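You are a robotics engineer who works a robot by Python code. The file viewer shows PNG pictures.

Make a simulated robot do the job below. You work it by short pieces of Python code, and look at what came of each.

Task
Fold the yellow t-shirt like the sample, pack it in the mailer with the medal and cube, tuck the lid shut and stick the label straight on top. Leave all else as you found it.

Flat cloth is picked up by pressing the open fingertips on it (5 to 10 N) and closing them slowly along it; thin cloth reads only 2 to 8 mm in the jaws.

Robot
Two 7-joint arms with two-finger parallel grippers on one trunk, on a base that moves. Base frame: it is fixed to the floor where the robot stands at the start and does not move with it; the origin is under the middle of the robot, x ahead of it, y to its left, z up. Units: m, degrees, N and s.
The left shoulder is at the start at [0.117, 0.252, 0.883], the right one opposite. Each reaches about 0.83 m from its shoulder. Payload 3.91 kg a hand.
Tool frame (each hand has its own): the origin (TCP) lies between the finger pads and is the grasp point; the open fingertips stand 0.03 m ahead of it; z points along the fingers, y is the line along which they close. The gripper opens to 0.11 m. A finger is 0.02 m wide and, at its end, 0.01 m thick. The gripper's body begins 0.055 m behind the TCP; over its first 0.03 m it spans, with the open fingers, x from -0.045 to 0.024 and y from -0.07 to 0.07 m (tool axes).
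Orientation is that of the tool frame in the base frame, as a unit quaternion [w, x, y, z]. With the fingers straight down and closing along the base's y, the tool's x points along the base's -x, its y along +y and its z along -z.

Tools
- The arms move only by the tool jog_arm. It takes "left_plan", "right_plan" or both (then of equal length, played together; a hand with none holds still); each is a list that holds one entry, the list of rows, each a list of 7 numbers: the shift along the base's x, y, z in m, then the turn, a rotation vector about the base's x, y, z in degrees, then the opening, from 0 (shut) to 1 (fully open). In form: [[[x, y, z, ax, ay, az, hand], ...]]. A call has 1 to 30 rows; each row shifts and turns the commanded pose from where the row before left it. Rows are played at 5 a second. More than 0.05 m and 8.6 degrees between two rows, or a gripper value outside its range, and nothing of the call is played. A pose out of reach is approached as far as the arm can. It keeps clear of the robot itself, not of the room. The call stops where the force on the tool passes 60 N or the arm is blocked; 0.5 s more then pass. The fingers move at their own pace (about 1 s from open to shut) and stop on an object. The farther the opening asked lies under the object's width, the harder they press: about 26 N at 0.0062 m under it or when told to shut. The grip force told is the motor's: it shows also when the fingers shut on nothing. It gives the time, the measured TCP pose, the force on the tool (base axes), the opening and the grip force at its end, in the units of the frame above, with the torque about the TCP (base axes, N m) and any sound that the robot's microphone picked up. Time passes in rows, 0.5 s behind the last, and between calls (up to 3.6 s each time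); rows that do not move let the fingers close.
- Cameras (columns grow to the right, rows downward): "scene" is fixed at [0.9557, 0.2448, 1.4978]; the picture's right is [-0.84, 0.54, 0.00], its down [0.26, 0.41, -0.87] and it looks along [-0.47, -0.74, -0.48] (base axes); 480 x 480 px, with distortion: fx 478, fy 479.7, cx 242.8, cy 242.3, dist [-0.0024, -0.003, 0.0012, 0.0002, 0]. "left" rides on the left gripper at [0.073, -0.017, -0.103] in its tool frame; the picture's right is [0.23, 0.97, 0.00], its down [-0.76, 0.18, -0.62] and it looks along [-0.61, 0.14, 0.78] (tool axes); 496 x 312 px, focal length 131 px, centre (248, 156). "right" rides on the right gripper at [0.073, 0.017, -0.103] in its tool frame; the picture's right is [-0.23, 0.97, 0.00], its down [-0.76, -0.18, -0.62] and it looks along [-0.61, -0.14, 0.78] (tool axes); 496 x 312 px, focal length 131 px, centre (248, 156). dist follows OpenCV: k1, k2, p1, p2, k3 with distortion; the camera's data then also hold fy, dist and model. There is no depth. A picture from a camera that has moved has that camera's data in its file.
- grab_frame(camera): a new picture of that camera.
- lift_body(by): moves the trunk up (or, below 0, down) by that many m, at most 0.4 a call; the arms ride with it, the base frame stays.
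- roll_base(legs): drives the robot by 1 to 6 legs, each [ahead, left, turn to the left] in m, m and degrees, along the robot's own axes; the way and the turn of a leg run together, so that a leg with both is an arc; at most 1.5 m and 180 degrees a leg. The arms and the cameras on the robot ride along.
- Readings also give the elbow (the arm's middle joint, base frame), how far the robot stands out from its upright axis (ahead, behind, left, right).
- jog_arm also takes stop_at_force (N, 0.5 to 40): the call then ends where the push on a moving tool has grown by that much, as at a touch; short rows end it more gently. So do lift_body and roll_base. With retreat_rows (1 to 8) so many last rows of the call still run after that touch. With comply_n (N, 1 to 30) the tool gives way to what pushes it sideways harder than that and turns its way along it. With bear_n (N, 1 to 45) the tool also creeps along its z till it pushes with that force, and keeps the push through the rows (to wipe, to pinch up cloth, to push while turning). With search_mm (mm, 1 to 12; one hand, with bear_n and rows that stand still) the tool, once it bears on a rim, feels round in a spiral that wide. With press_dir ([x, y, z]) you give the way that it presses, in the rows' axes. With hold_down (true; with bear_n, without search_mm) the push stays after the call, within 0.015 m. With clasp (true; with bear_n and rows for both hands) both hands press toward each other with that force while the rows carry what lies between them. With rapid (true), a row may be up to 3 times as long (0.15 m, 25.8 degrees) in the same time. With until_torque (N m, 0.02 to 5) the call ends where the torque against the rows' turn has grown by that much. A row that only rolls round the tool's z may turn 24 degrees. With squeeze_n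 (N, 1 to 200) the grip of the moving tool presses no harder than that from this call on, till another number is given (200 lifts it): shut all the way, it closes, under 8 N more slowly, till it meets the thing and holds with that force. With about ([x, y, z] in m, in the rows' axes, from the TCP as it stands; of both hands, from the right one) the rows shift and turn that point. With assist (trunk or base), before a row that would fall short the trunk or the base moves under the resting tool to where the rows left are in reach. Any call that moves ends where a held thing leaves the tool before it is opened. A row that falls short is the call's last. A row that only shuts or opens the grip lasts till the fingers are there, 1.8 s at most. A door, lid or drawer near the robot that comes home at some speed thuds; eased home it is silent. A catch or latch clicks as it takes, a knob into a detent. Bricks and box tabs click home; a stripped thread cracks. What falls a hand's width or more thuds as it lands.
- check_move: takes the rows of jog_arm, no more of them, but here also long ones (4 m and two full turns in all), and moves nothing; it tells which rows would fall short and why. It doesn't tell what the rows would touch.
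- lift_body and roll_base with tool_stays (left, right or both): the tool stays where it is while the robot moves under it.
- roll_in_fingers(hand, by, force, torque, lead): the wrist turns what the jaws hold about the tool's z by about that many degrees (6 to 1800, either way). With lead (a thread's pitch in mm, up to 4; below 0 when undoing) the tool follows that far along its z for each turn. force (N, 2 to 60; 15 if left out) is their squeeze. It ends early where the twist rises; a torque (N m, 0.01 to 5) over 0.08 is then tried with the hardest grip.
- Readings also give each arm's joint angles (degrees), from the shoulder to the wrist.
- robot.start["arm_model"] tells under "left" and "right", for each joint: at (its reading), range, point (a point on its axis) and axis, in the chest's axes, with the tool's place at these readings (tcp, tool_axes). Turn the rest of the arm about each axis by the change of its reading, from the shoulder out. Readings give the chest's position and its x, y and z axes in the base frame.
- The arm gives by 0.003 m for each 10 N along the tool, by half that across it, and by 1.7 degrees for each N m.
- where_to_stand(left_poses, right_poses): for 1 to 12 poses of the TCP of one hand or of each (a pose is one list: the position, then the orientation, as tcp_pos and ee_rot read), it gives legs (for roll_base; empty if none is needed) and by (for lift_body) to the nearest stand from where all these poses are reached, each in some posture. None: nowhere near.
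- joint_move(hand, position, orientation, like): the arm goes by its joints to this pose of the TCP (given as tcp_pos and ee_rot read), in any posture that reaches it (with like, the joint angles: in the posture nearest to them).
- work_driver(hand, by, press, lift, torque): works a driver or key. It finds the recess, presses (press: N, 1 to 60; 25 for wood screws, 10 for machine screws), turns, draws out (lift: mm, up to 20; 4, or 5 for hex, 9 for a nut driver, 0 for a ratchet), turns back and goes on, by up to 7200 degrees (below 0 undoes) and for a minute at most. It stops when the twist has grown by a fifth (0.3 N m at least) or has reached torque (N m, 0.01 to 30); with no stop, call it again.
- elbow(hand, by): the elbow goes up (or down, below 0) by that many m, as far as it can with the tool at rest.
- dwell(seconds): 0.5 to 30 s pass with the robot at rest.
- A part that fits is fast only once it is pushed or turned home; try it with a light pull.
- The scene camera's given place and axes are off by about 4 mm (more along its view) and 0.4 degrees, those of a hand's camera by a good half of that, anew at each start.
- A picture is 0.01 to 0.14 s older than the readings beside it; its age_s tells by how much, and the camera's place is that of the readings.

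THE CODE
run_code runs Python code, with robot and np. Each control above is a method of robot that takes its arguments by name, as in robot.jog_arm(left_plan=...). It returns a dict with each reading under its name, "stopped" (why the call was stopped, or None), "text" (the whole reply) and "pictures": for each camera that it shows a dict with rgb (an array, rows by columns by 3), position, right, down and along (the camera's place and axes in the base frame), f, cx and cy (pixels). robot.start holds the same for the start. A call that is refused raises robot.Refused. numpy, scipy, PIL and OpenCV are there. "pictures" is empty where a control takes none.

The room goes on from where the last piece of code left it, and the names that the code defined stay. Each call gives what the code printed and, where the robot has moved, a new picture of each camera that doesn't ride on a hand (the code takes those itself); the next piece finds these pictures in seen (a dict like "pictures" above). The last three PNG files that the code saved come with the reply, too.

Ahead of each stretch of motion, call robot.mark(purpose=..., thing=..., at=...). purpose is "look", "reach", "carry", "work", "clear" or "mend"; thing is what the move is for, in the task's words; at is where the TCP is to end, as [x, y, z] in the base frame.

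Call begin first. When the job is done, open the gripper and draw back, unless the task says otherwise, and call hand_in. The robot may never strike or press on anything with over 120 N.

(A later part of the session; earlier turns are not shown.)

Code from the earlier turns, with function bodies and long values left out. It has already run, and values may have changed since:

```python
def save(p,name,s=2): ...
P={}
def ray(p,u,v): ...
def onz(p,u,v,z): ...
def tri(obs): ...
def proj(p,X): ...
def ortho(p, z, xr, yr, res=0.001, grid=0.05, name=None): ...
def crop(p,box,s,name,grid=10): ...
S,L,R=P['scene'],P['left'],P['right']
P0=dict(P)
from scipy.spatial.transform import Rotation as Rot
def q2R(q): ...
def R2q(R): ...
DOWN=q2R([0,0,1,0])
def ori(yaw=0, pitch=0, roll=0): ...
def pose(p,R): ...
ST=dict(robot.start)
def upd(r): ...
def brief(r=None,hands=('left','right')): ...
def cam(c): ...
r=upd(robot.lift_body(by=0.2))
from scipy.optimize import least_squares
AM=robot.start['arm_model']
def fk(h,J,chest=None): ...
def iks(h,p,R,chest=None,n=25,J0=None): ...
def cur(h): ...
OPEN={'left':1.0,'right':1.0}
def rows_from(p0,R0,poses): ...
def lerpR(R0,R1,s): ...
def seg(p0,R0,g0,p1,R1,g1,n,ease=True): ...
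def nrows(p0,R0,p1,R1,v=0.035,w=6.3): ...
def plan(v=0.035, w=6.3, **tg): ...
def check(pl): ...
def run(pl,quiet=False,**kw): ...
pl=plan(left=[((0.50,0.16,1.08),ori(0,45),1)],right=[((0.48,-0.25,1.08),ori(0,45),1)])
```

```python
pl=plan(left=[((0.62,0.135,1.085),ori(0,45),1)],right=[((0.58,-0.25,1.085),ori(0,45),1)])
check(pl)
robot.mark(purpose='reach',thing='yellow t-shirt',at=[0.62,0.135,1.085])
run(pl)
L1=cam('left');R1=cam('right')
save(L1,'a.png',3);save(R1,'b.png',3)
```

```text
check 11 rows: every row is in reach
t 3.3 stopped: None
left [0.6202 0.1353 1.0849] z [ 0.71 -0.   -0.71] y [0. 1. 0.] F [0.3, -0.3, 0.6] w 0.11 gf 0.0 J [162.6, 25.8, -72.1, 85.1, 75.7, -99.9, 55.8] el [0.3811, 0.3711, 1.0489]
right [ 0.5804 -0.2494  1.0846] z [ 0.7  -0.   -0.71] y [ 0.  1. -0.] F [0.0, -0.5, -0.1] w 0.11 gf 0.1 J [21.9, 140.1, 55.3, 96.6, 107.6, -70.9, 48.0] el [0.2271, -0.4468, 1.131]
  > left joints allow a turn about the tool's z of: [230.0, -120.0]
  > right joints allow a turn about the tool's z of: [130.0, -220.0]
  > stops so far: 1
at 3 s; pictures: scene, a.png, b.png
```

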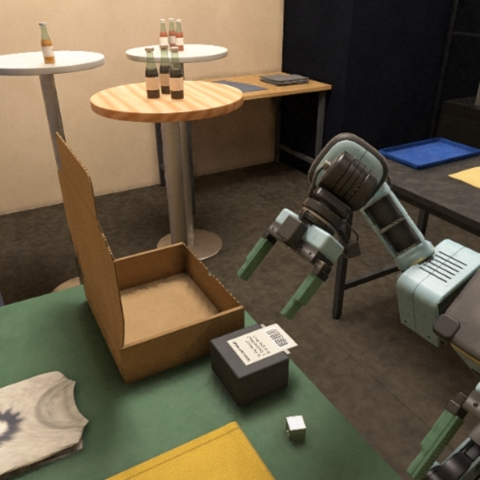

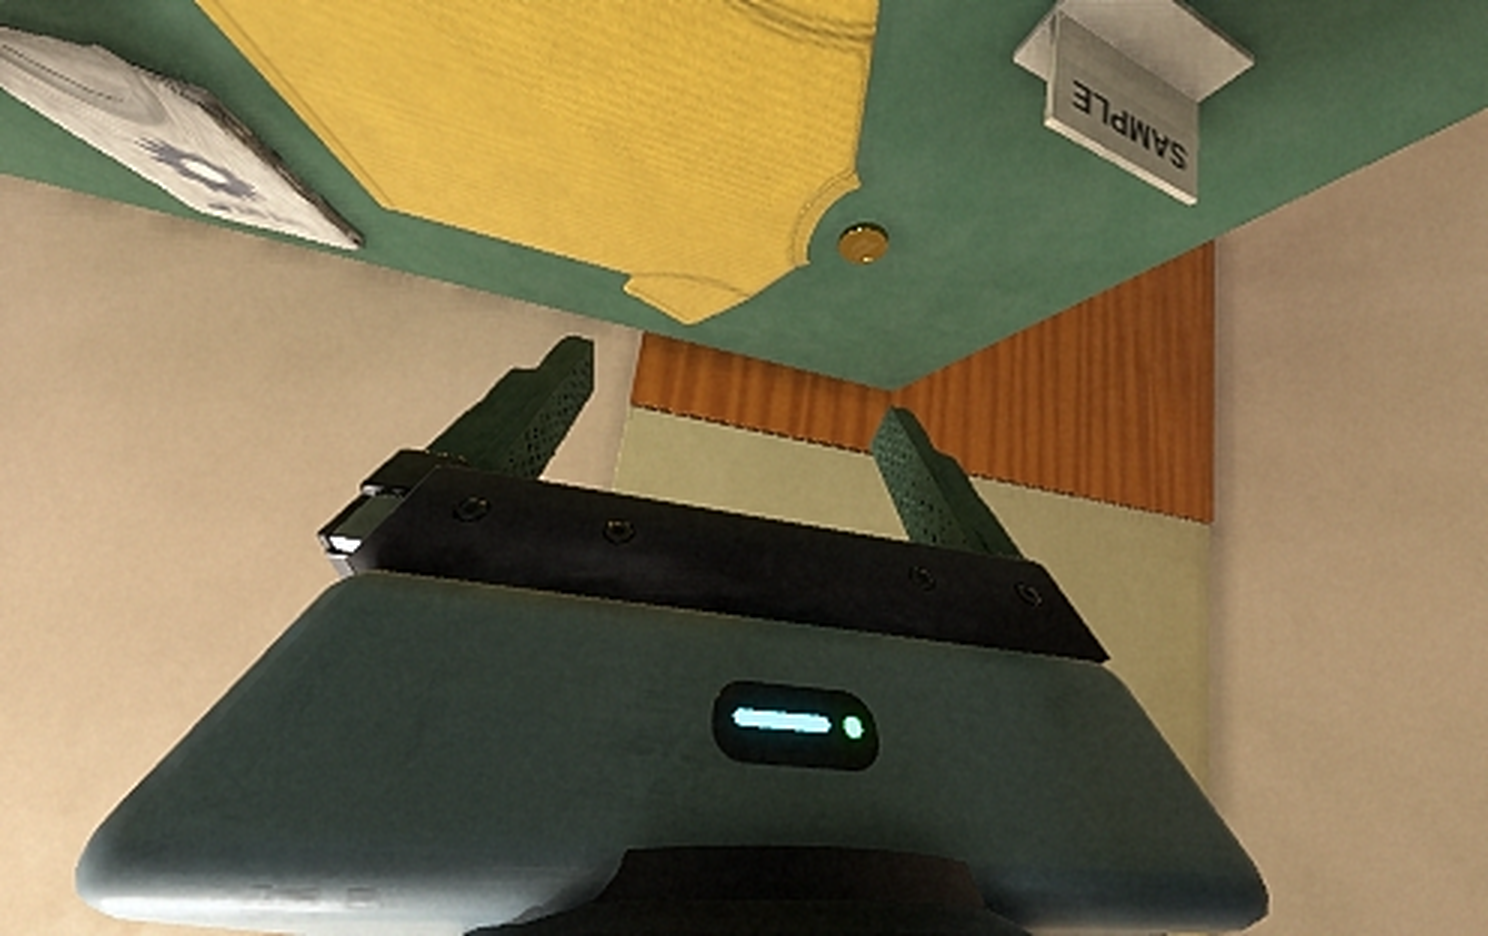

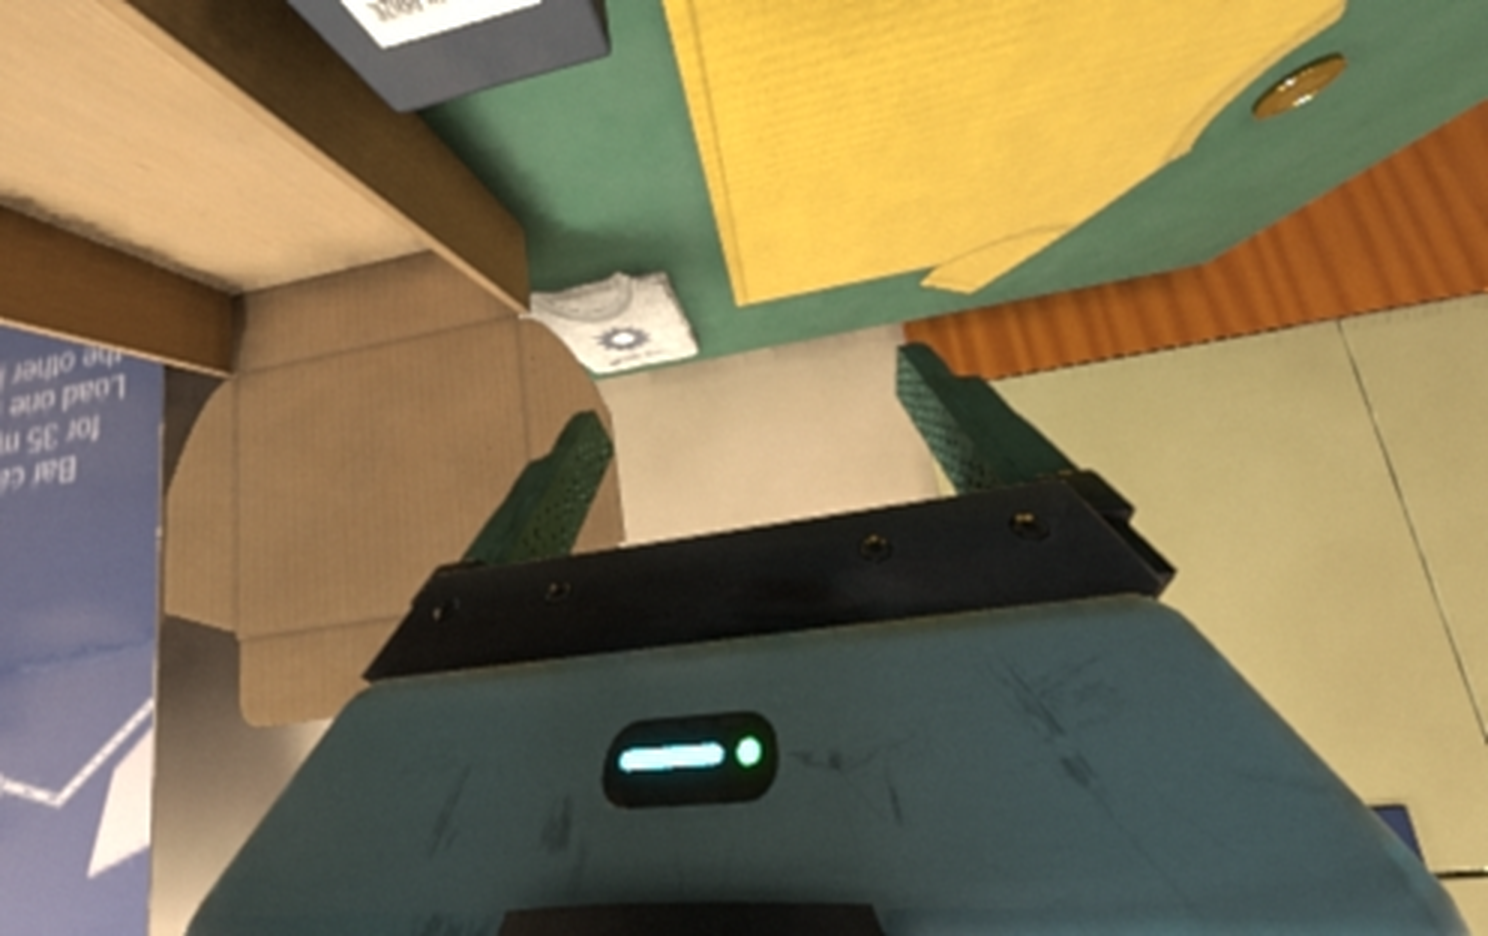

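```python
print('far hem',tri([(L1,386/3,208/3),(R1,738/3,307/3)]))
print('far armpit',tri([(L1,630/3,276/3),(R1,938/3,268/3)]))
print('far sleeve lo',tri([(L1,623/3,289/3),(R1,920/3,285/3)]))
print('far sleeve hi',tri([(L1,689/3,324/3),(R1,970/3,293/3)]))
print('medal',tri([(L1,864/3,244/3),(R1,1300/3,86/3)]))
print('sample far-left',tri([(L1,358/3,247/3),(R1,696/3,354/3)]))
print('sample collar pt',tri([(L1,100/3,45/3),(R1,620/3,273/3),(S,88.5,421)]))
print('sample gear',tri([(L1,202/3,172/3),(R1,624/3,339/3)]))
ortho(L1,0.803,(0.45,1.25),(-0.7,0.55),0.001,name='a.png')
ortho(R1,0.803,(0.45,1.25),(-0.7,0.55),0.001,name='b.png')
crop(L1,(0,0,140,100),9,'c.png')
```

```text
far hem (array([ 0.9859, -0.2828,  0.8127]), [0.0059, 0.0059])
far armpit (array([ 1.0092, -0.0025,  0.8119]), [0.0048, 0.0048])
far sleeve lo (array([ 1.0458, -0.0168,  0.8122]), [0.0054, 0.0054])
far sleeve hi (array([1.112 , 0.0784, 0.8106]), [0.0047, 0.0047])
medal (array([0.8458, 0.2523, 0.8122]), [0.0038, 0.0038])
sample far-left (array([ 1.0761, -0.3746,  0.8254]), [0.0054, 0.0054])
sample collar pt (array([ 0.8618, -0.4044,  0.8074]), [0.0089, 0.0075, 0.0046])
sample gear (array([ 0.9746, -0.4538,  0.8275]), [0.0076, 0.0076])
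at 3 s; pictures: a.png, b.png, c.png
```

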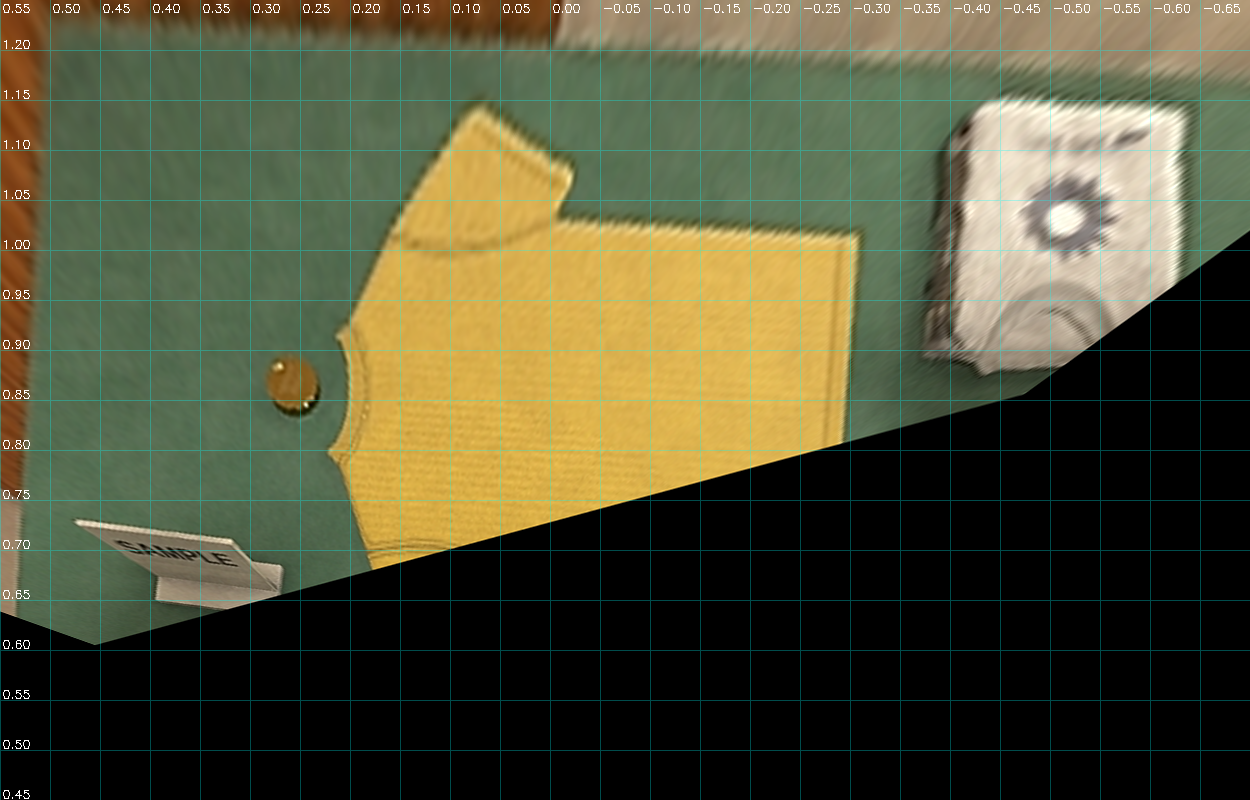

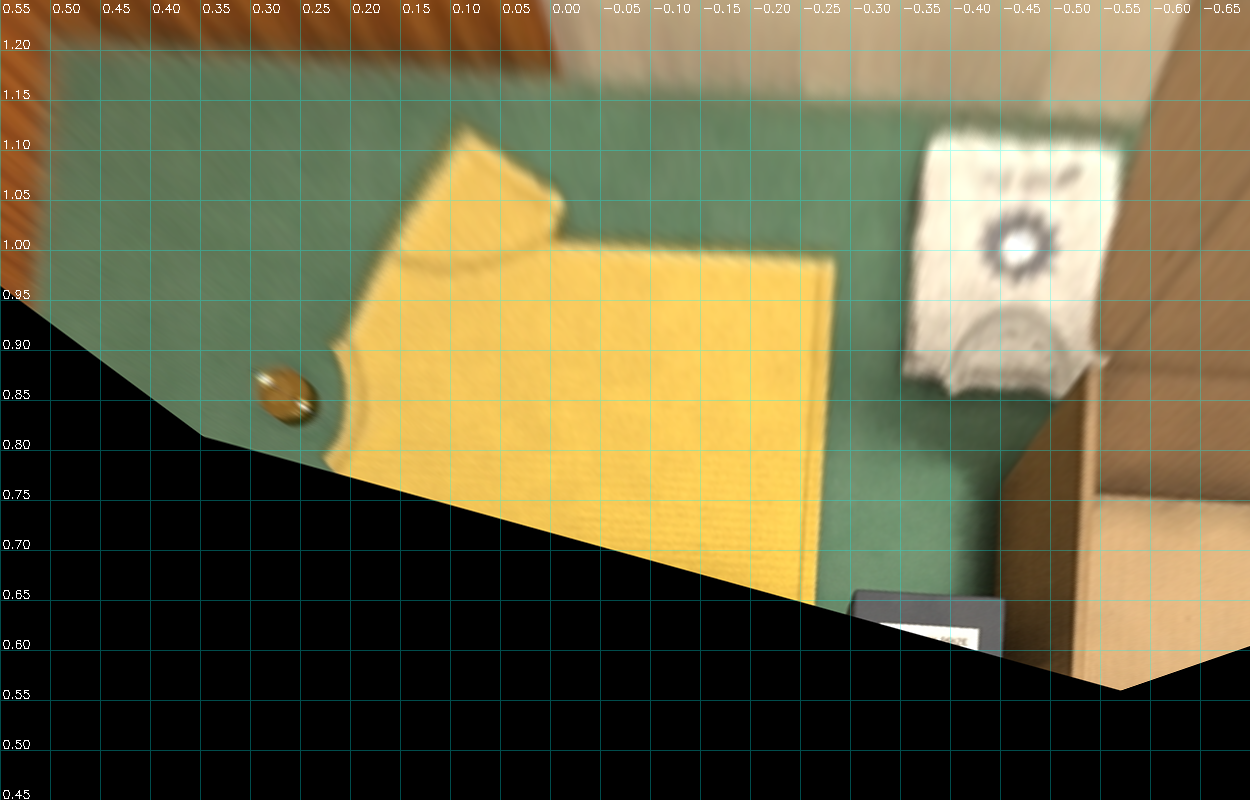

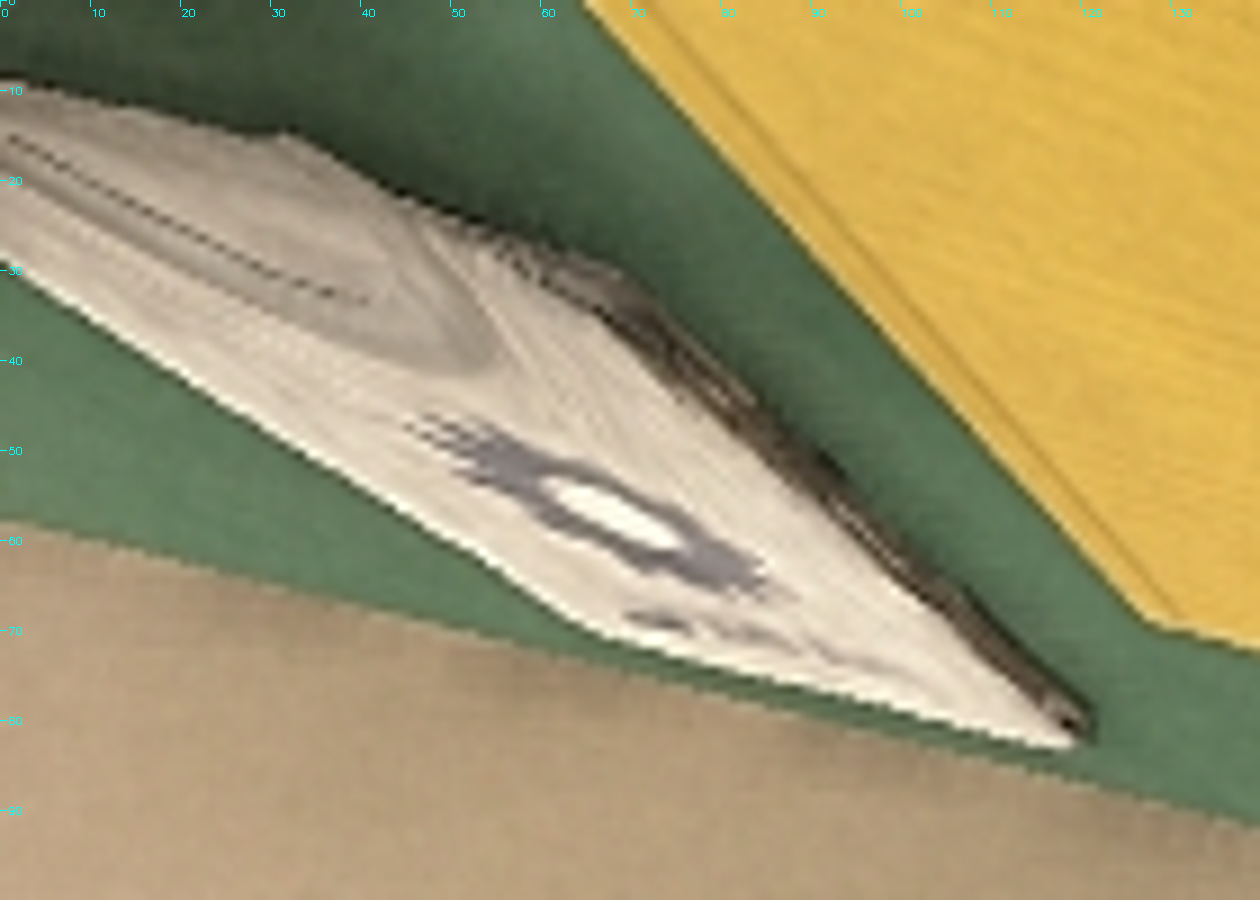

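```python
robot.mark(purpose='reach',thing='yellow t-shirt',at=[0.62,0.135,1.085])
r=upd(robot.lift_body(by=0.2,tool_stays='both')); print(r['text'])
```

```text
time: 6.6
left_tcp_pos: [0.6204, 0.1351, 1.0833]
left_ee_rot: [0.384, 0.0, 0.924, -0.001]
left_wrist_force: [0.6, 0.0, 0.8]
left_torque: [-0.01, 0.13, 0.02]
left_grip_width: 0.11
left_grasp_force: 0.0
left_joint angles: [135.2, 33.4, -84.6, 102.2, 62.4, -83.9, 69.1]
left_elbow: [0.359, 0.41, 1.1562]
right_tcp_pos: [0.5802, -0.25, 1.0837]
right_ee_rot: [0.381, 0.002, 0.925, 0.0]
right_wrist_force: [-0.1, 0.1, -0.2]
right_torque: [-0.02, -0.03, -0.03]
right_grip_width: 0.11
right_grasp_force: 0.0
right_joint angles: [-0.5, 138.6, 40.4, 114.5, 82.0, -49.3, 71.8]
right_elbow: [0.2309, -0.458, 1.2921]
trunk travel left (down, up): [-0.347, 0.167]
robot x, y, heading: [-0.0041, 0.0007, -0.3]
stands out: [0.65, 0.31, 0.48, 0.54]
chest position: [0.0569, 0.0, 1.0912]
chest axes: [[0.8564, 0.0, -0.5163], [0.0, 1.0, 0.0], [0.5163, 0.0, 0.8564]]
stops so far: 1
at 7 s; pictures: scene
```

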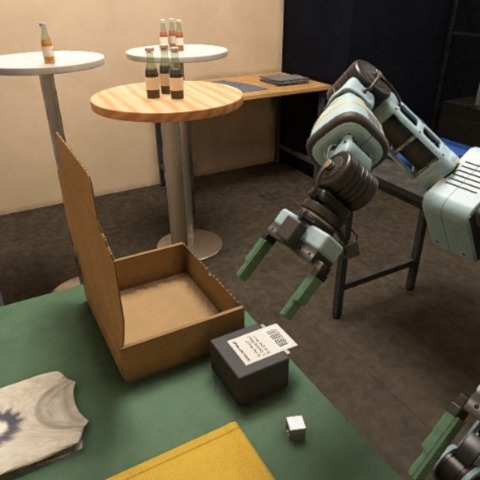

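```python
S=P0['scene'];L0=P0['left'];R0=P0['right']
print('hinge near',tri([(S,122,348),(R1,528/3,315/3),(L0,93.5,185.5)]))
print('flap far corner',tri([(S,56.75,132),(R1,245/3,722/3)]))
print('crease far',tri([(S,60.5,170),(R1,238/3,637/3)]))
print('front near top',tri([(S,243.5,307),(L0,37,97.5),(R0,848/3,510/3)]))
for nm,uv in dict(fn=(243.5,307),ff=(182.5,242),bn=(122,348)).items(): print(nm,onz(S,*uv,0.883))
print('back near bottom',onz(S,126,383.5,0.805))
print('hinge far',onz(R1,235/3,377/3,0.883))
crop(R1,(40,70,230,260),6,'a.png')
crop(S,(45,120,145,360),6,'b.png')
```

```text
hinge near (array([ 0.7705, -0.4632,  0.888 ]), [0.0023, 0.0049, 0.007])
flap far corner (array([ 0.7553, -0.772 ,  1.2185]), [0.0035, 0.0035])
crease far (array([ 0.7583, -0.7814,  1.1385]), [0.0008, 0.0008])
front near top (array([ 0.5092, -0.444 ,  0.8919]), [0.0038, 0.0058, 0.0054])
fn [ 0.5067 -0.4491  0.883 ]
ff [ 0.4878 -0.7771  0.883 ]
bn [ 0.7706 -0.466   0.883 ]
back near bottom [ 0.7768 -0.454   0.805 ]
hinge far [ 0.7522 -0.7767  0.883 ]
at 7 s; pictures: a.png, b.png
```

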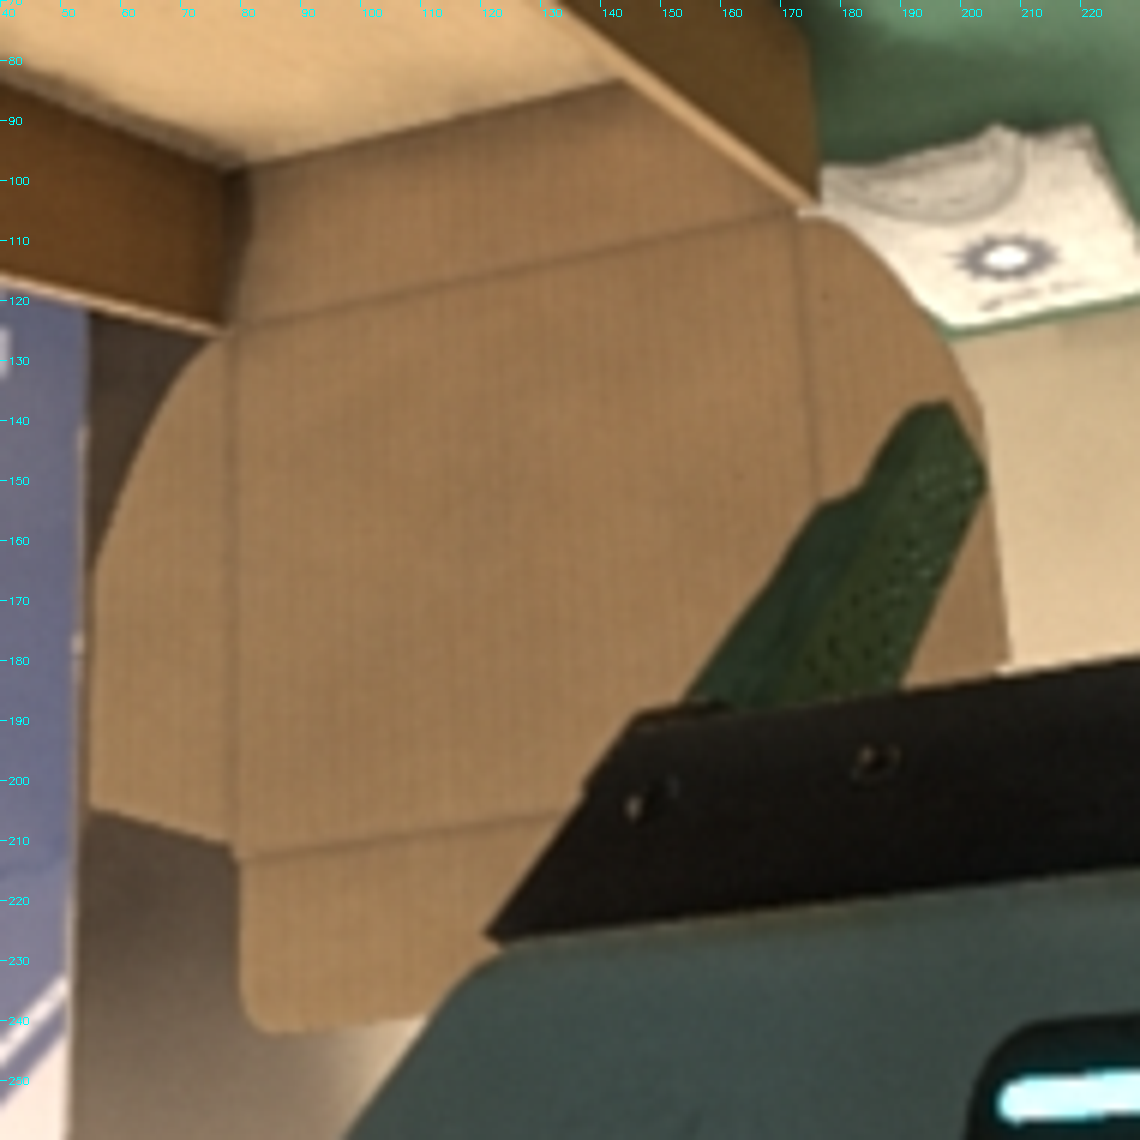

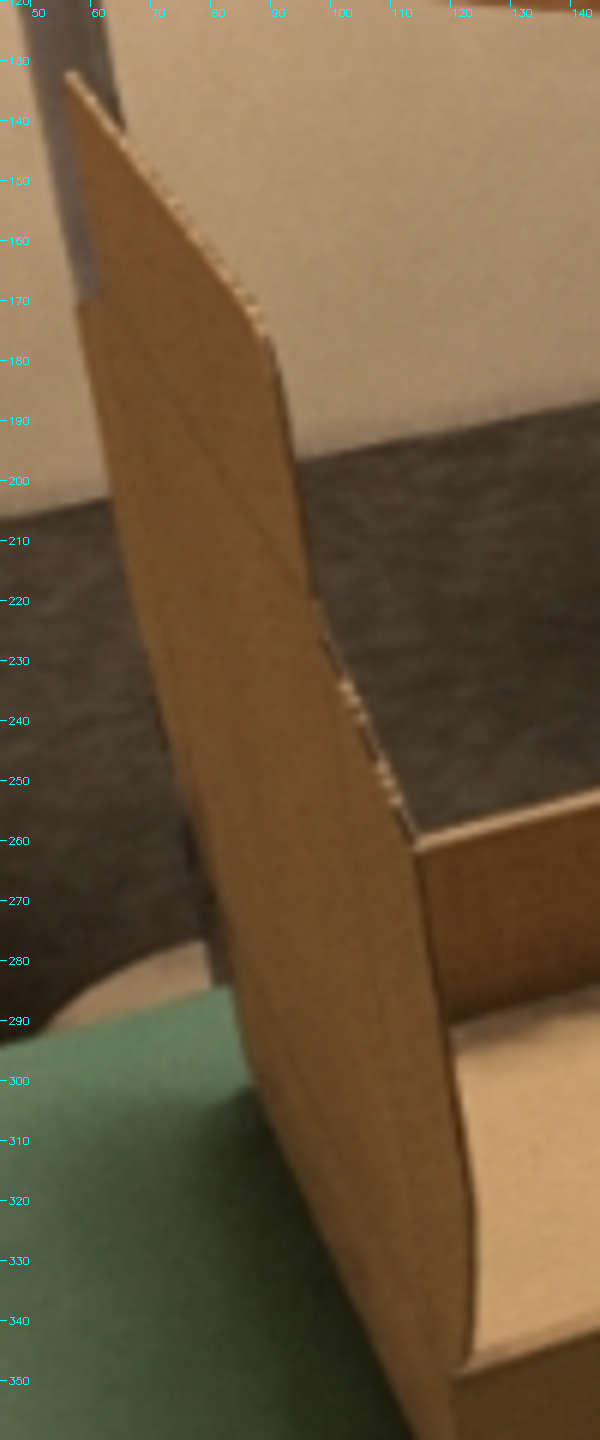

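```python
G=0.05/0.11
pl=plan(left=[((0.60,0.07,0.94),ori(25,5),G)],right=[((0.655,-0.23,0.94),ori(-3.5,5),G)])
check(pl)
robot.mark(purpose='reach',thing='yellow t-shirt',at=[0.60,0.07,0.94])
run(pl)
r=upd(robot.roll_base(legs=[[0.24,0.0,0.0]],tool_stays='both'));print(r['text'])
L2=cam('left');R2=cam('right')
save(L2,'a.png',3);save(R2,'b.png',3)
```

```text
check 8 rows: right hand would fall short: row 8 (row 8: joint 2 at its end (1 is at the shoulder); short by 0.014 m and 3.0 degrees; another posture of the arm reaches the last pose; with assist the robot looks for a place from which the rows are in reach)
t 9.5 stopped: None
left [0.5995 0.0697 0.9417] z [ 0.09  0.   -1.  ] y [-0.42  0.91 -0.03] F [0.8, 0.1, -0.1] w 0.0502 gf 0.1 J [122.1, 16.1, -83.2, 75.2, 84.9, -94.8, 83.5] el [0.4018, 0.315, 1.0931]
right [ 0.6472 -0.2325  0.953 ] z [ 0.15  0.   -0.99] y [0.05 1.   0.01] F [-0.1, 0.1, 0.2] w 0.0499 gf 0.1 J [-52.6, 146.8, 89.3, 73.5, 89.0, -87.7, 43.4] el [0.3668, -0.4089, 1.1159]
  > right hand out of reach, approached as far as the arm can: row 8 (row 8: joint 2 at its end (1 is at the shoulder); short by 0.014 m and 3.0 degrees)
  > left joints allow a turn about the tool's z of: [250.0, -90.0]
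  > right joints allow a turn about the tool's z of: [120.0, -210.0]
  > stops so far: 1
time: 14.8
left_tcp_pos: [0.6009, 0.0722, 0.9412]
left_ee_rot: [0.042, -0.216, 0.975, -0.009]
left_wrist_force: [0.7, 0.0, -0.2]
left_torque: [0.0, 0.08, 0.06]
left_grip_width: 0.0502
left_grasp_force: 0.1
left_joint angles: [121.9, 26.5, -81.4, 129.3, 91.6, -97.5, 127.4]
left_elbow: [0.624, 0.376, 1.0929]
right_tcp_pos: [0.6494, -0.2306, 0.9525]
right_ee_rot: [0.075, 0.024, 0.997, 0.002]
right_wrist_force: [0.2, -0.1, 0.1]
right_torque: [0.01, 0.02, -0.01]
right_grip_width: 0.0499
right_grasp_force: 0.1
right_joint angles: [-48.6, 121.3, 90.2, 133.1, 91.9, -90.7, 77.4]
right_elbow: [0.5119, -0.519, 1.119]
trunk travel left (down, up): [-0.347, 0.167]
robot x, y, heading: [0.2375, 0.0005, 0.4]
stands out: [0.45, 0.31, 0.44, 0.58]
chest position: [0.2981, 0.0008, 1.0934]
chest axes: [[0.8575, 0.004, -0.5145], [-0.0046, 1.0, 0.0001], [0.5145, 0.0023, 0.8575]]
stops so far: 1
at 15 s; pictures: scene, a.png, b.png
```

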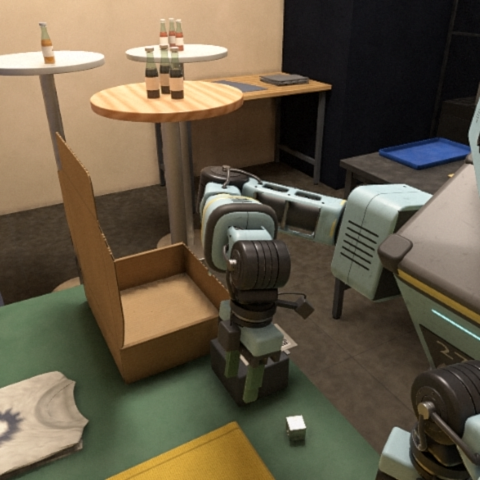

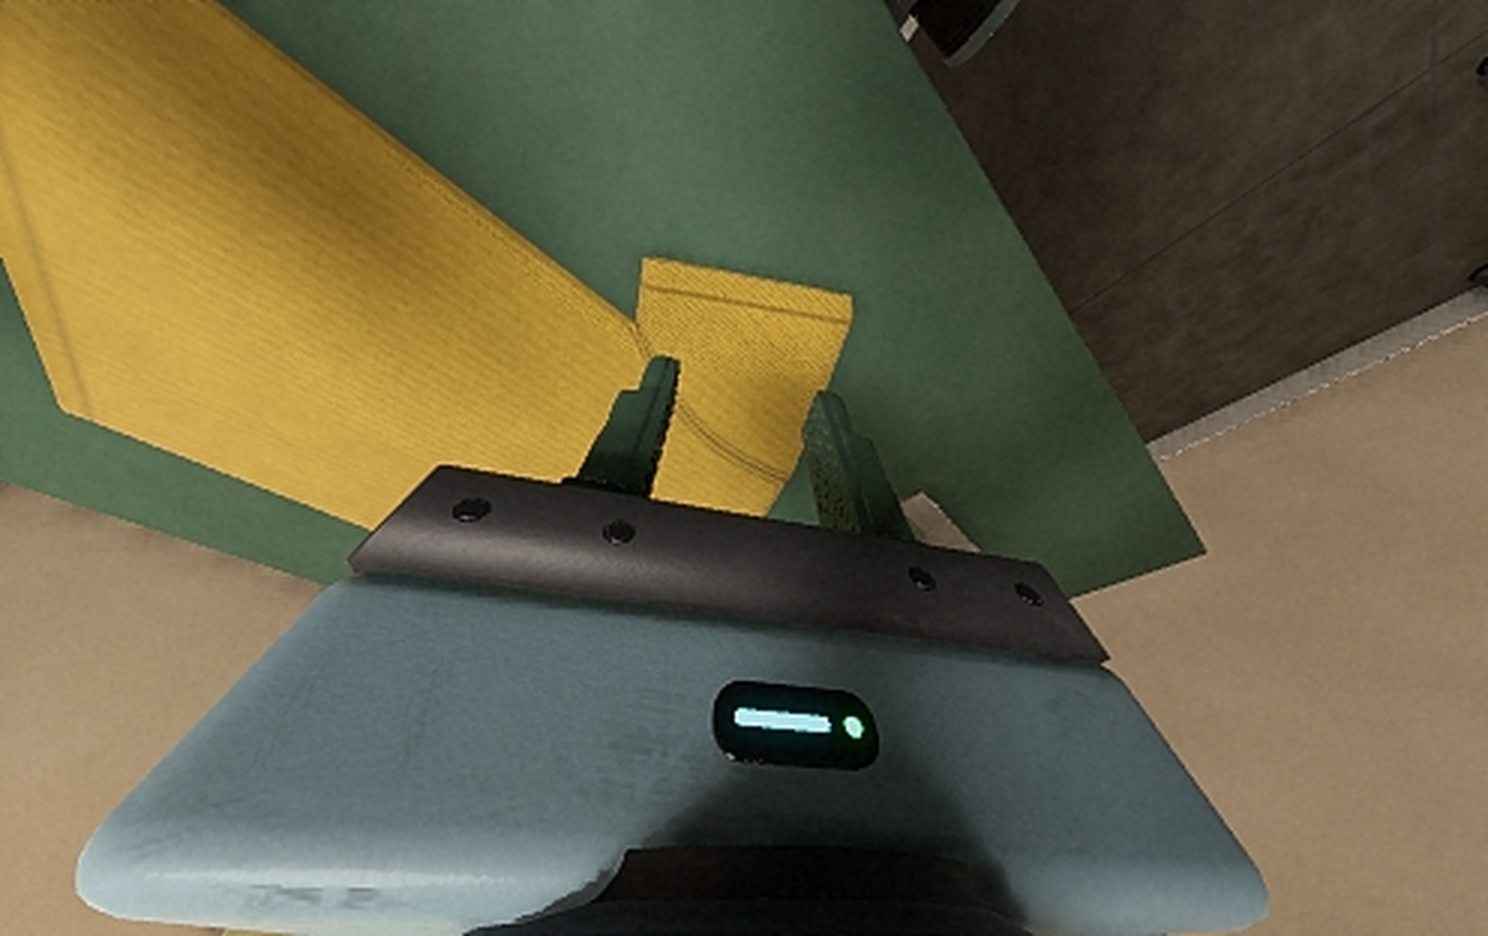

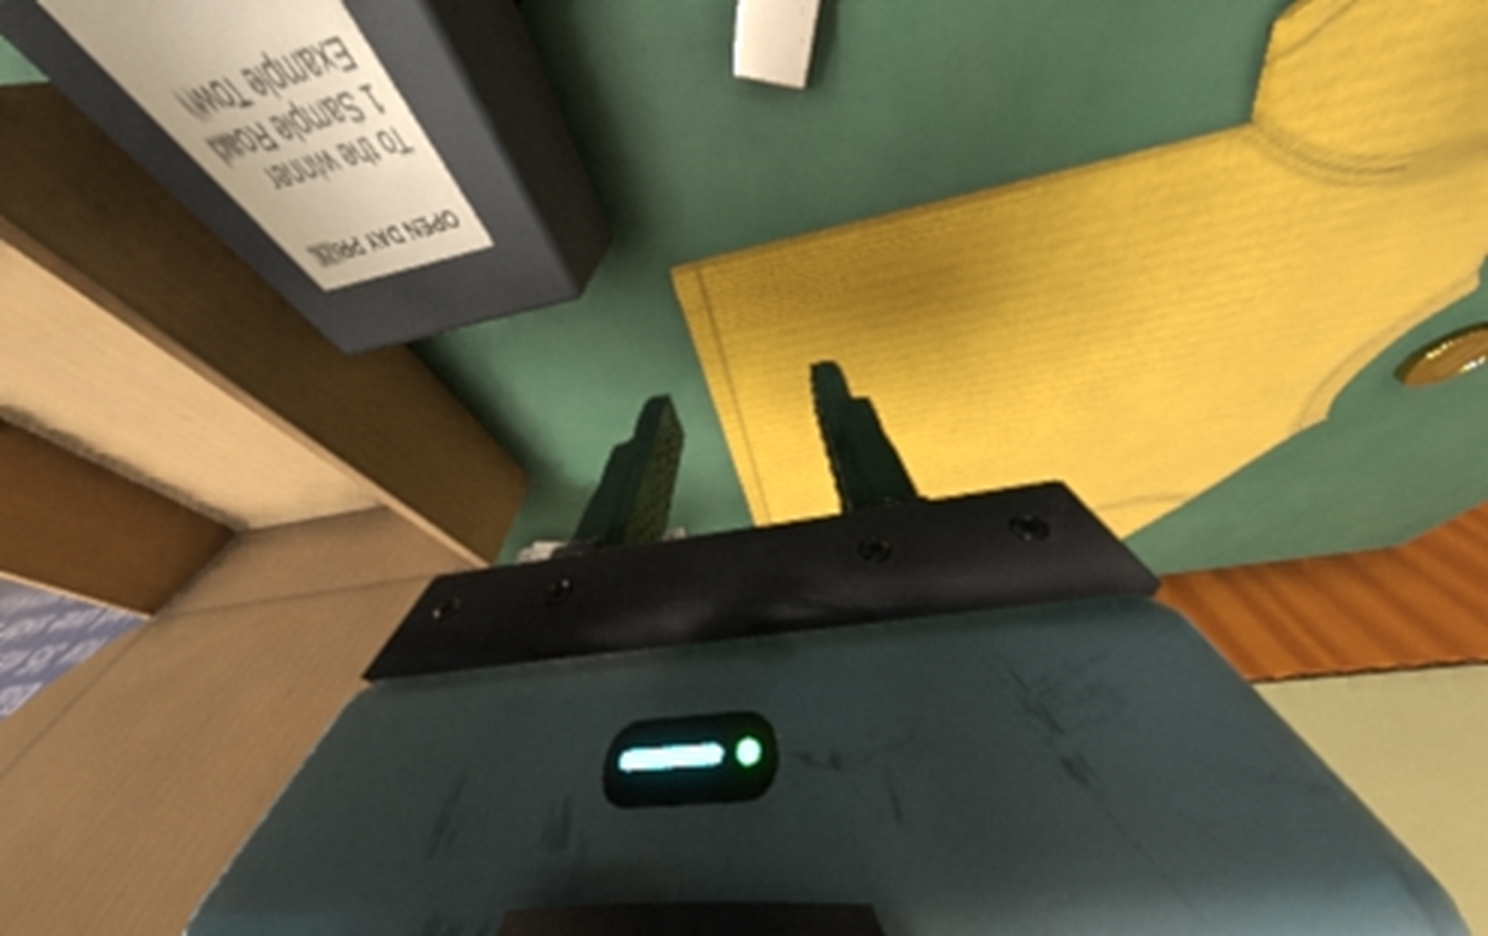

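```python
print('tip',tri([(L2,852/3,296/3),(L0,872/3,450/3)]))
print('cuff lo',tri([(L2,643/3,257/3),(L0,772/3,473/3)]))
print('hem near',tri([(R2,670/3,268/3),(S,236,421.3)]))
print('armpit',tri([(R2,1251/3,123/3),(L2,635/3,323/3)]))
for z in (0.803,0.808,0.813):
    print(z,'tip',onz(L2,852/3,296/3,z),'cufflo',onz(L2,643/3,257/3,z),'pit',onz(L2,635/3,323/3,z),onz(R2,1251/3,123/3,z),'hem',onz(R2,670/3,268/3,z),onz(S,236,421.3,z),'farhem',onz(L2,62/3,407/3,z),onz(R1,738/3,307/3,z),onz(L1,386/3,208/3,z))
ortho(S,0.825,(0.8,1.15),(-0.65,-0.3),0.0005,name='a.png')
ortho(R1,0.825,(0.8,1.15),(-0.65,-0.3),0.0005,name='b.png');
```

```text
tip (array([0.5666, 0.1136, 0.7992]), [0.0018, 0.0018])
cuff lo (array([0.6214, 0.0113, 0.8037]), [0.0023, 0.0023])
hem near (array([ 0.6394, -0.2681,  0.7943]), [0.0004, 0.0004])
armpit (array([0.6554, 0.0232, 0.8071]), [0.0019, 0.0019])
0.803 tip [0.5655 0.1139 0.803 ] cufflo [0.6234 0.0095 0.803 ] pit [0.6598 0.0234 0.803 ] [0.6549 0.0261 0.803 ] hem [ 0.6364 -0.2657  0.803 ] [ 0.6435 -0.2622  0.803 ] farhem [ 1.0171 -0.306   0.803 ] [ 0.991  -0.2834  0.803 ] [ 1.0142 -0.3037  0.803 ]
0.808 tip [0.5648 0.1121 0.808 ] cufflo [0.6215 0.0099 0.808 ] pit [0.6571 0.0235 0.808 ] [0.653  0.0211 0.808 ] hem [ 0.6349 -0.2645  0.808 ] [ 0.6457 -0.2585  0.808 ] farhem [ 1.0068 -0.2989  0.808 ] [ 0.9821 -0.2826  0.808 ] [ 1.0056 -0.2967  0.808 ]
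0.813 tip [0.5642 0.1102 0.813 ] cufflo [0.6196 0.0102 0.813 ] pit [0.6544 0.0235 0.813 ] [0.6511 0.0162 0.813 ] hem [ 0.6333 -0.2634  0.813 ] [ 0.648  -0.2549  0.813 ] farhem [ 0.9966 -0.2919  0.813 ] [ 0.9732 -0.2817  0.813 ] [ 0.9971 -0.2897  0.813 ]
at 15 s; pictures: a.png, b.png
```

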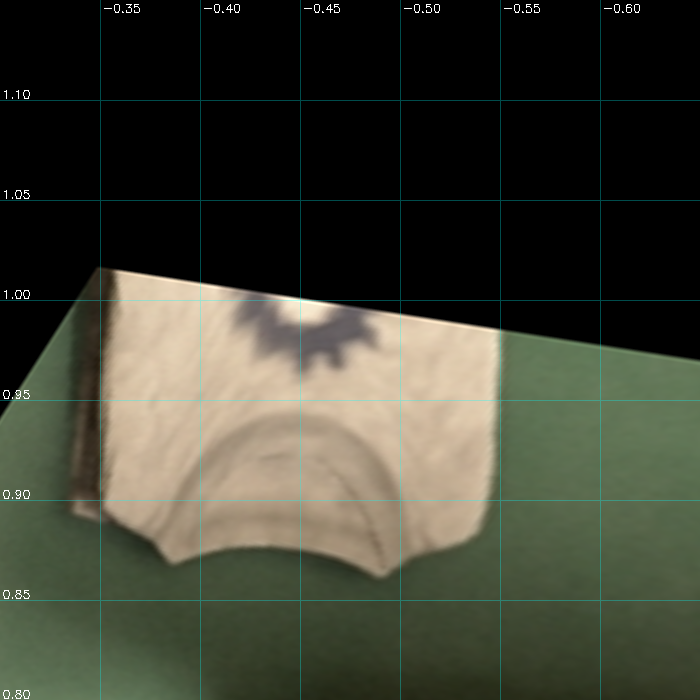

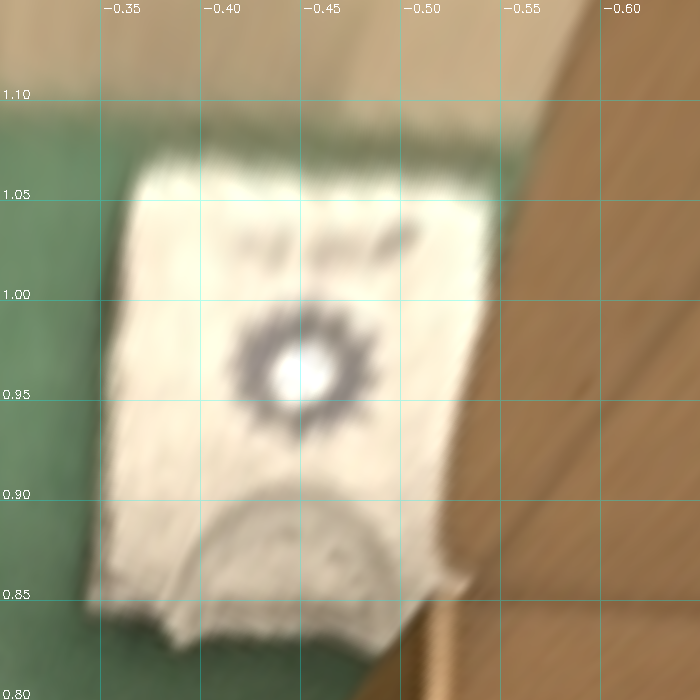

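```python
def o2(yaw=0,pitch=0,roll=0):
    return Rot.from_euler('z',yaw,degrees=True)*Rot.from_euler('x',roll,degrees=True)*Rot.from_euler('y',-pitch,degrees=True)*DOWN
def tcp_of(tip,R): return np.array(tip,float)-0.03*R.as_matrix()[:,2]
def tip_of(h): p,R=cur(h); return p+0.03*R.as_matrix()[:,2]
def check(pl,show=True):
    n=len(next(iter(pl.values())))
    idx=np.array_split(np.arange(n),min(n,30))
    q={}
    for h in pl:
        rows=[]
        for ii in idx:
            a=np.array([pl[h][i] for i in ii]);Rr=Rot.identity()
            for x in a: Rr=Rot.from_rotvec(np.radians(x[3:6]))*Rr
            rows.append([float(t) for t in np.r_[a[:,:3].sum(0),np.degrees(Rr.as_rotvec()),a[-1,6]]])
        q[h+'_plan']=[rows]
    r=robot.check_move(**q)
    if show: print('check',n,'rows:',r['text'])
    return 'fall short' not in r['text']
def join(**ps): return {h:rows_from(*cur(h),ps[h]) for h in ps}
C0=np.array([0.82,-0.28]);ang=np.radians(3.7);U=np.array([np.sin(ang),np.cos(ang)]);V=np.array([np.cos(ang),-np.sin(ang)])
def uv(p): d=np.array(p[:2])-C0; return d@U,d@V
def xy(u,v): return C0+u*U+v*V
def foldpath(A,B,z0,z1,k,a0,a1,n,g=0,al=0.6):
    A=np.array(A[:2]);B=np.array(B[:2]);r=np.linalg.norm(B-A)/2;out=[]
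    for i in range(1,n+1):
        s=i/n;s=0.6*s+0.4*(0.5-0.5*np.cos(np.pi*s))
        t=al*(1-np.cos(np.pi*s))/2+(1-al)*s
        R=o2(*(np.array(a0)+(np.array(a1)-np.array(a0))*t))
        out.append((tcp_of(np.r_[A+(B-A)*t,z0+(z1-z0)*s+k*r*np.sin(np.pi*s)],R),R,g))
    return out
AL=np.array([0.599,0.078]);AR=np.array([0.652,-0.226])
def mirror(A,vf,short): u,v=uv(A); w=2*vf-v; return xy(u,w-np.sign(w-v)*short)
BL=mirror(AL,-0.098,0.008);BR=mirror(AR,-0.098,0.008);print(BL,BR)
for pl1,pr1 in((-10,-15),(0,-5),(5,0)):
    aL0,aL1,aR0,aR1=(29,15),(-36,pl1),(-3.7,12),(-3.7,pr1)
    psL=seg(*cur('left'),G,tcp_of(np.r_[AL,0.803],o2(*aL0)),o2(*aL0),G,4)+foldpath(AL,BL,0.803,0.815,0.8,aL0,aL1,22)
    psR=seg(*cur('right'),G,tcp_of(np.r_[AR,0.803],o2(*aR0)),o2(*aR0),G,4)+foldpath(AR,BR,0.803,0.815,0.85,aR0,aR1,22)
    check(join(left=psL,right=psR))
```

```text
[0.8817 0.0597] [ 0.79   -0.2349]
check 26 rows: every row is in reach
check 26 rows: every row is in reach
check 26 rows: every row is in reach
at 15 s; pictures: scene
```

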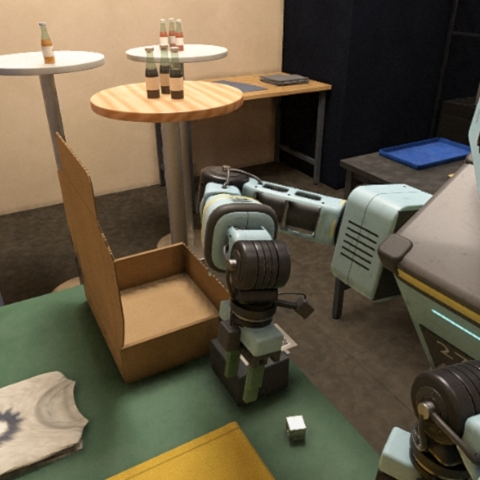

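```python
aL0,aR0=(29,15),(-3.7,12)
pl=plan(v=0.025,left=[(tcp_of(np.r_[AL,0.813],o2(*aL0)),o2(*aL0),G)],right=[(tcp_of(np.r_[AR,0.813],o2(*aR0)),o2(*aR0),G)])
assert check(pl)
robot.mark(purpose='reach',thing='yellow t-shirt',at=[float(a) for a in tcp_of(np.r_[AL,0.803],o2(*aL0))])
run(pl)
still=lambda n,g:[[0,0,0,0,0,0,float(g)] for _ in range(n)]
run({'left':still(8,G),'right':still(8,G)},bear_n=7,press_dir=[0,0,-1])
print(tip_of('left'),tip_of('right'))
save(cam('left'),'a.png',2);save(cam('right'),'b.png',2)
```

```text
check 5 rows: every row is in reach
t 16.3 stopped: None
left [0.5911 0.0742 0.8417] z [ 0.23  0.13 -0.97] y [-0.49  0.87  0.  ] F [0.1, -0.4, 0.2] w 0.0502 gf 0.1 J [115.3, 21.0, -97.1, 132.0, 70.4, -98.5, 139.8] el [0.632, 0.3459, 1.0469]
right [ 0.6454 -0.226   0.8431] z [ 0.21 -0.01 -0.98] y [0.07 1.   0.  ] F [0.2, 0.1, 0.3] w 0.0499 gf 0.1 J [-47.2, 124.5, 64.9, 135.9, 71.3, -73.5, 87.2] el [0.525, -0.5089, 1.1142]
  > left joints allow a turn about the tool's z of: [320.0, -40.0]
  > right joints allow a turn about the tool's z of: [80.0, -270.0]
  > stops so far: 1
t 18.0 stopped: None
left [0.5912 0.0739 0.838 ] z [ 0.23  0.13 -0.97] y [-0.49  0.87 -0.  ] F [0.0, 0.4, 8.8] w 0.0499 gf 0.1 J [114.8, 21.1, -97.5, 131.9, 69.5, -98.3, 139.9] el [0.632, 0.3459, 1.0452]
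right [ 0.6448 -0.2256  0.8313] z [ 0.21 -0.01 -0.98] y [0.07 1.   0.  ] F [0.2, -0.1, 6.3] w 0.0499 gf 0.0 J [-48.5, 124.8, 63.8, 135.4, 69.0, -72.4, 87.9] el [0.5283, -0.5079, 1.109]
  > left joints allow a turn about the tool's z of: [320.0, -40.0]
  > right joints allow a turn about the tool's z of: [80.0, -270.0]
  > stops so far: 1
[0.5981 0.0777 0.809 ] [ 0.651  -0.2259  0.8019]
at 18 s; pictures: scene, a.png, b.png
```

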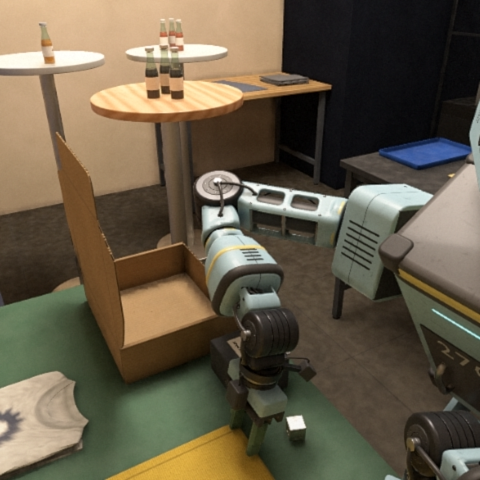

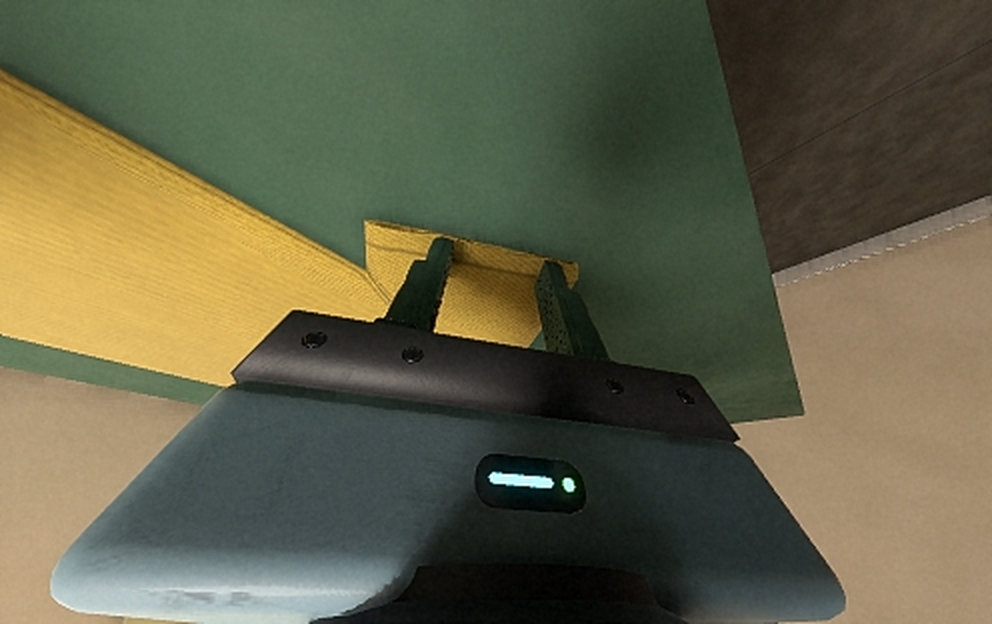

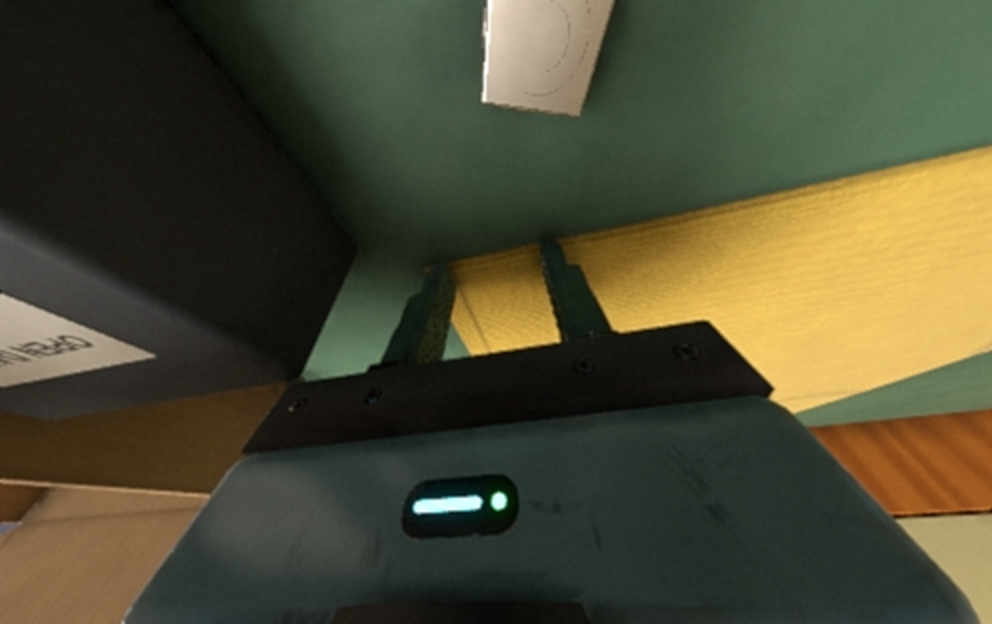

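```python
def closing(g0,n=12,shift=(0,0,0),hold=2):
    return [[shift[0]/n,shift[1]/n,shift[2]/n,0,0,0,float(g0*(1-(i+1)/n))] for i in range(n)]+still(hold,0)
robot.mark(purpose='work',thing='yellow t-shirt',at=[float(a) for a in cur('left')[0]])
run({'left':closing(G),'right':closing(G,shift=(0.001,0.018,0))},bear_n=7,press_dir=[0,0,-1])
print(tip_of('left'),tip_of('right'))
save(cam('left'),'a.png',2);save(cam('right'),'b.png',2)
```

```text
t 21.1 stopped: None
left [0.5915 0.0741 0.8381] z [ 0.23  0.12 -0.97] y [-0.49  0.87 -0.  ] F [-0.3, -1.7, 7.1] w 0.0037 gf 26.1 J [114.6, 21.3, -97.3, 131.8, 69.5, -98.2, 139.6] el [0.6309, 0.3471, 1.044]
right [ 0.6461 -0.2072  0.8314] z [ 0.21 -0.01 -0.98] y [0.06 1.   0.  ] F [0.4, -0.7, 6.0] w 0.0034 gf 25.7 J [-48.8, 128.9, 64.2, 134.8, 69.1, -72.7, 91.2] el [0.545, -0.492, 1.111]
  > left joints allow a turn about the tool's z of: [320.0, -40.0]
  > right joints allow a turn about the tool's z of: [80.0, -270.0]
  > stops so far: 1
[0.5983 0.0778 0.8091] [ 0.6524 -0.2076  0.8021]
at 21 s; pictures: scene, a.png, b.png
```

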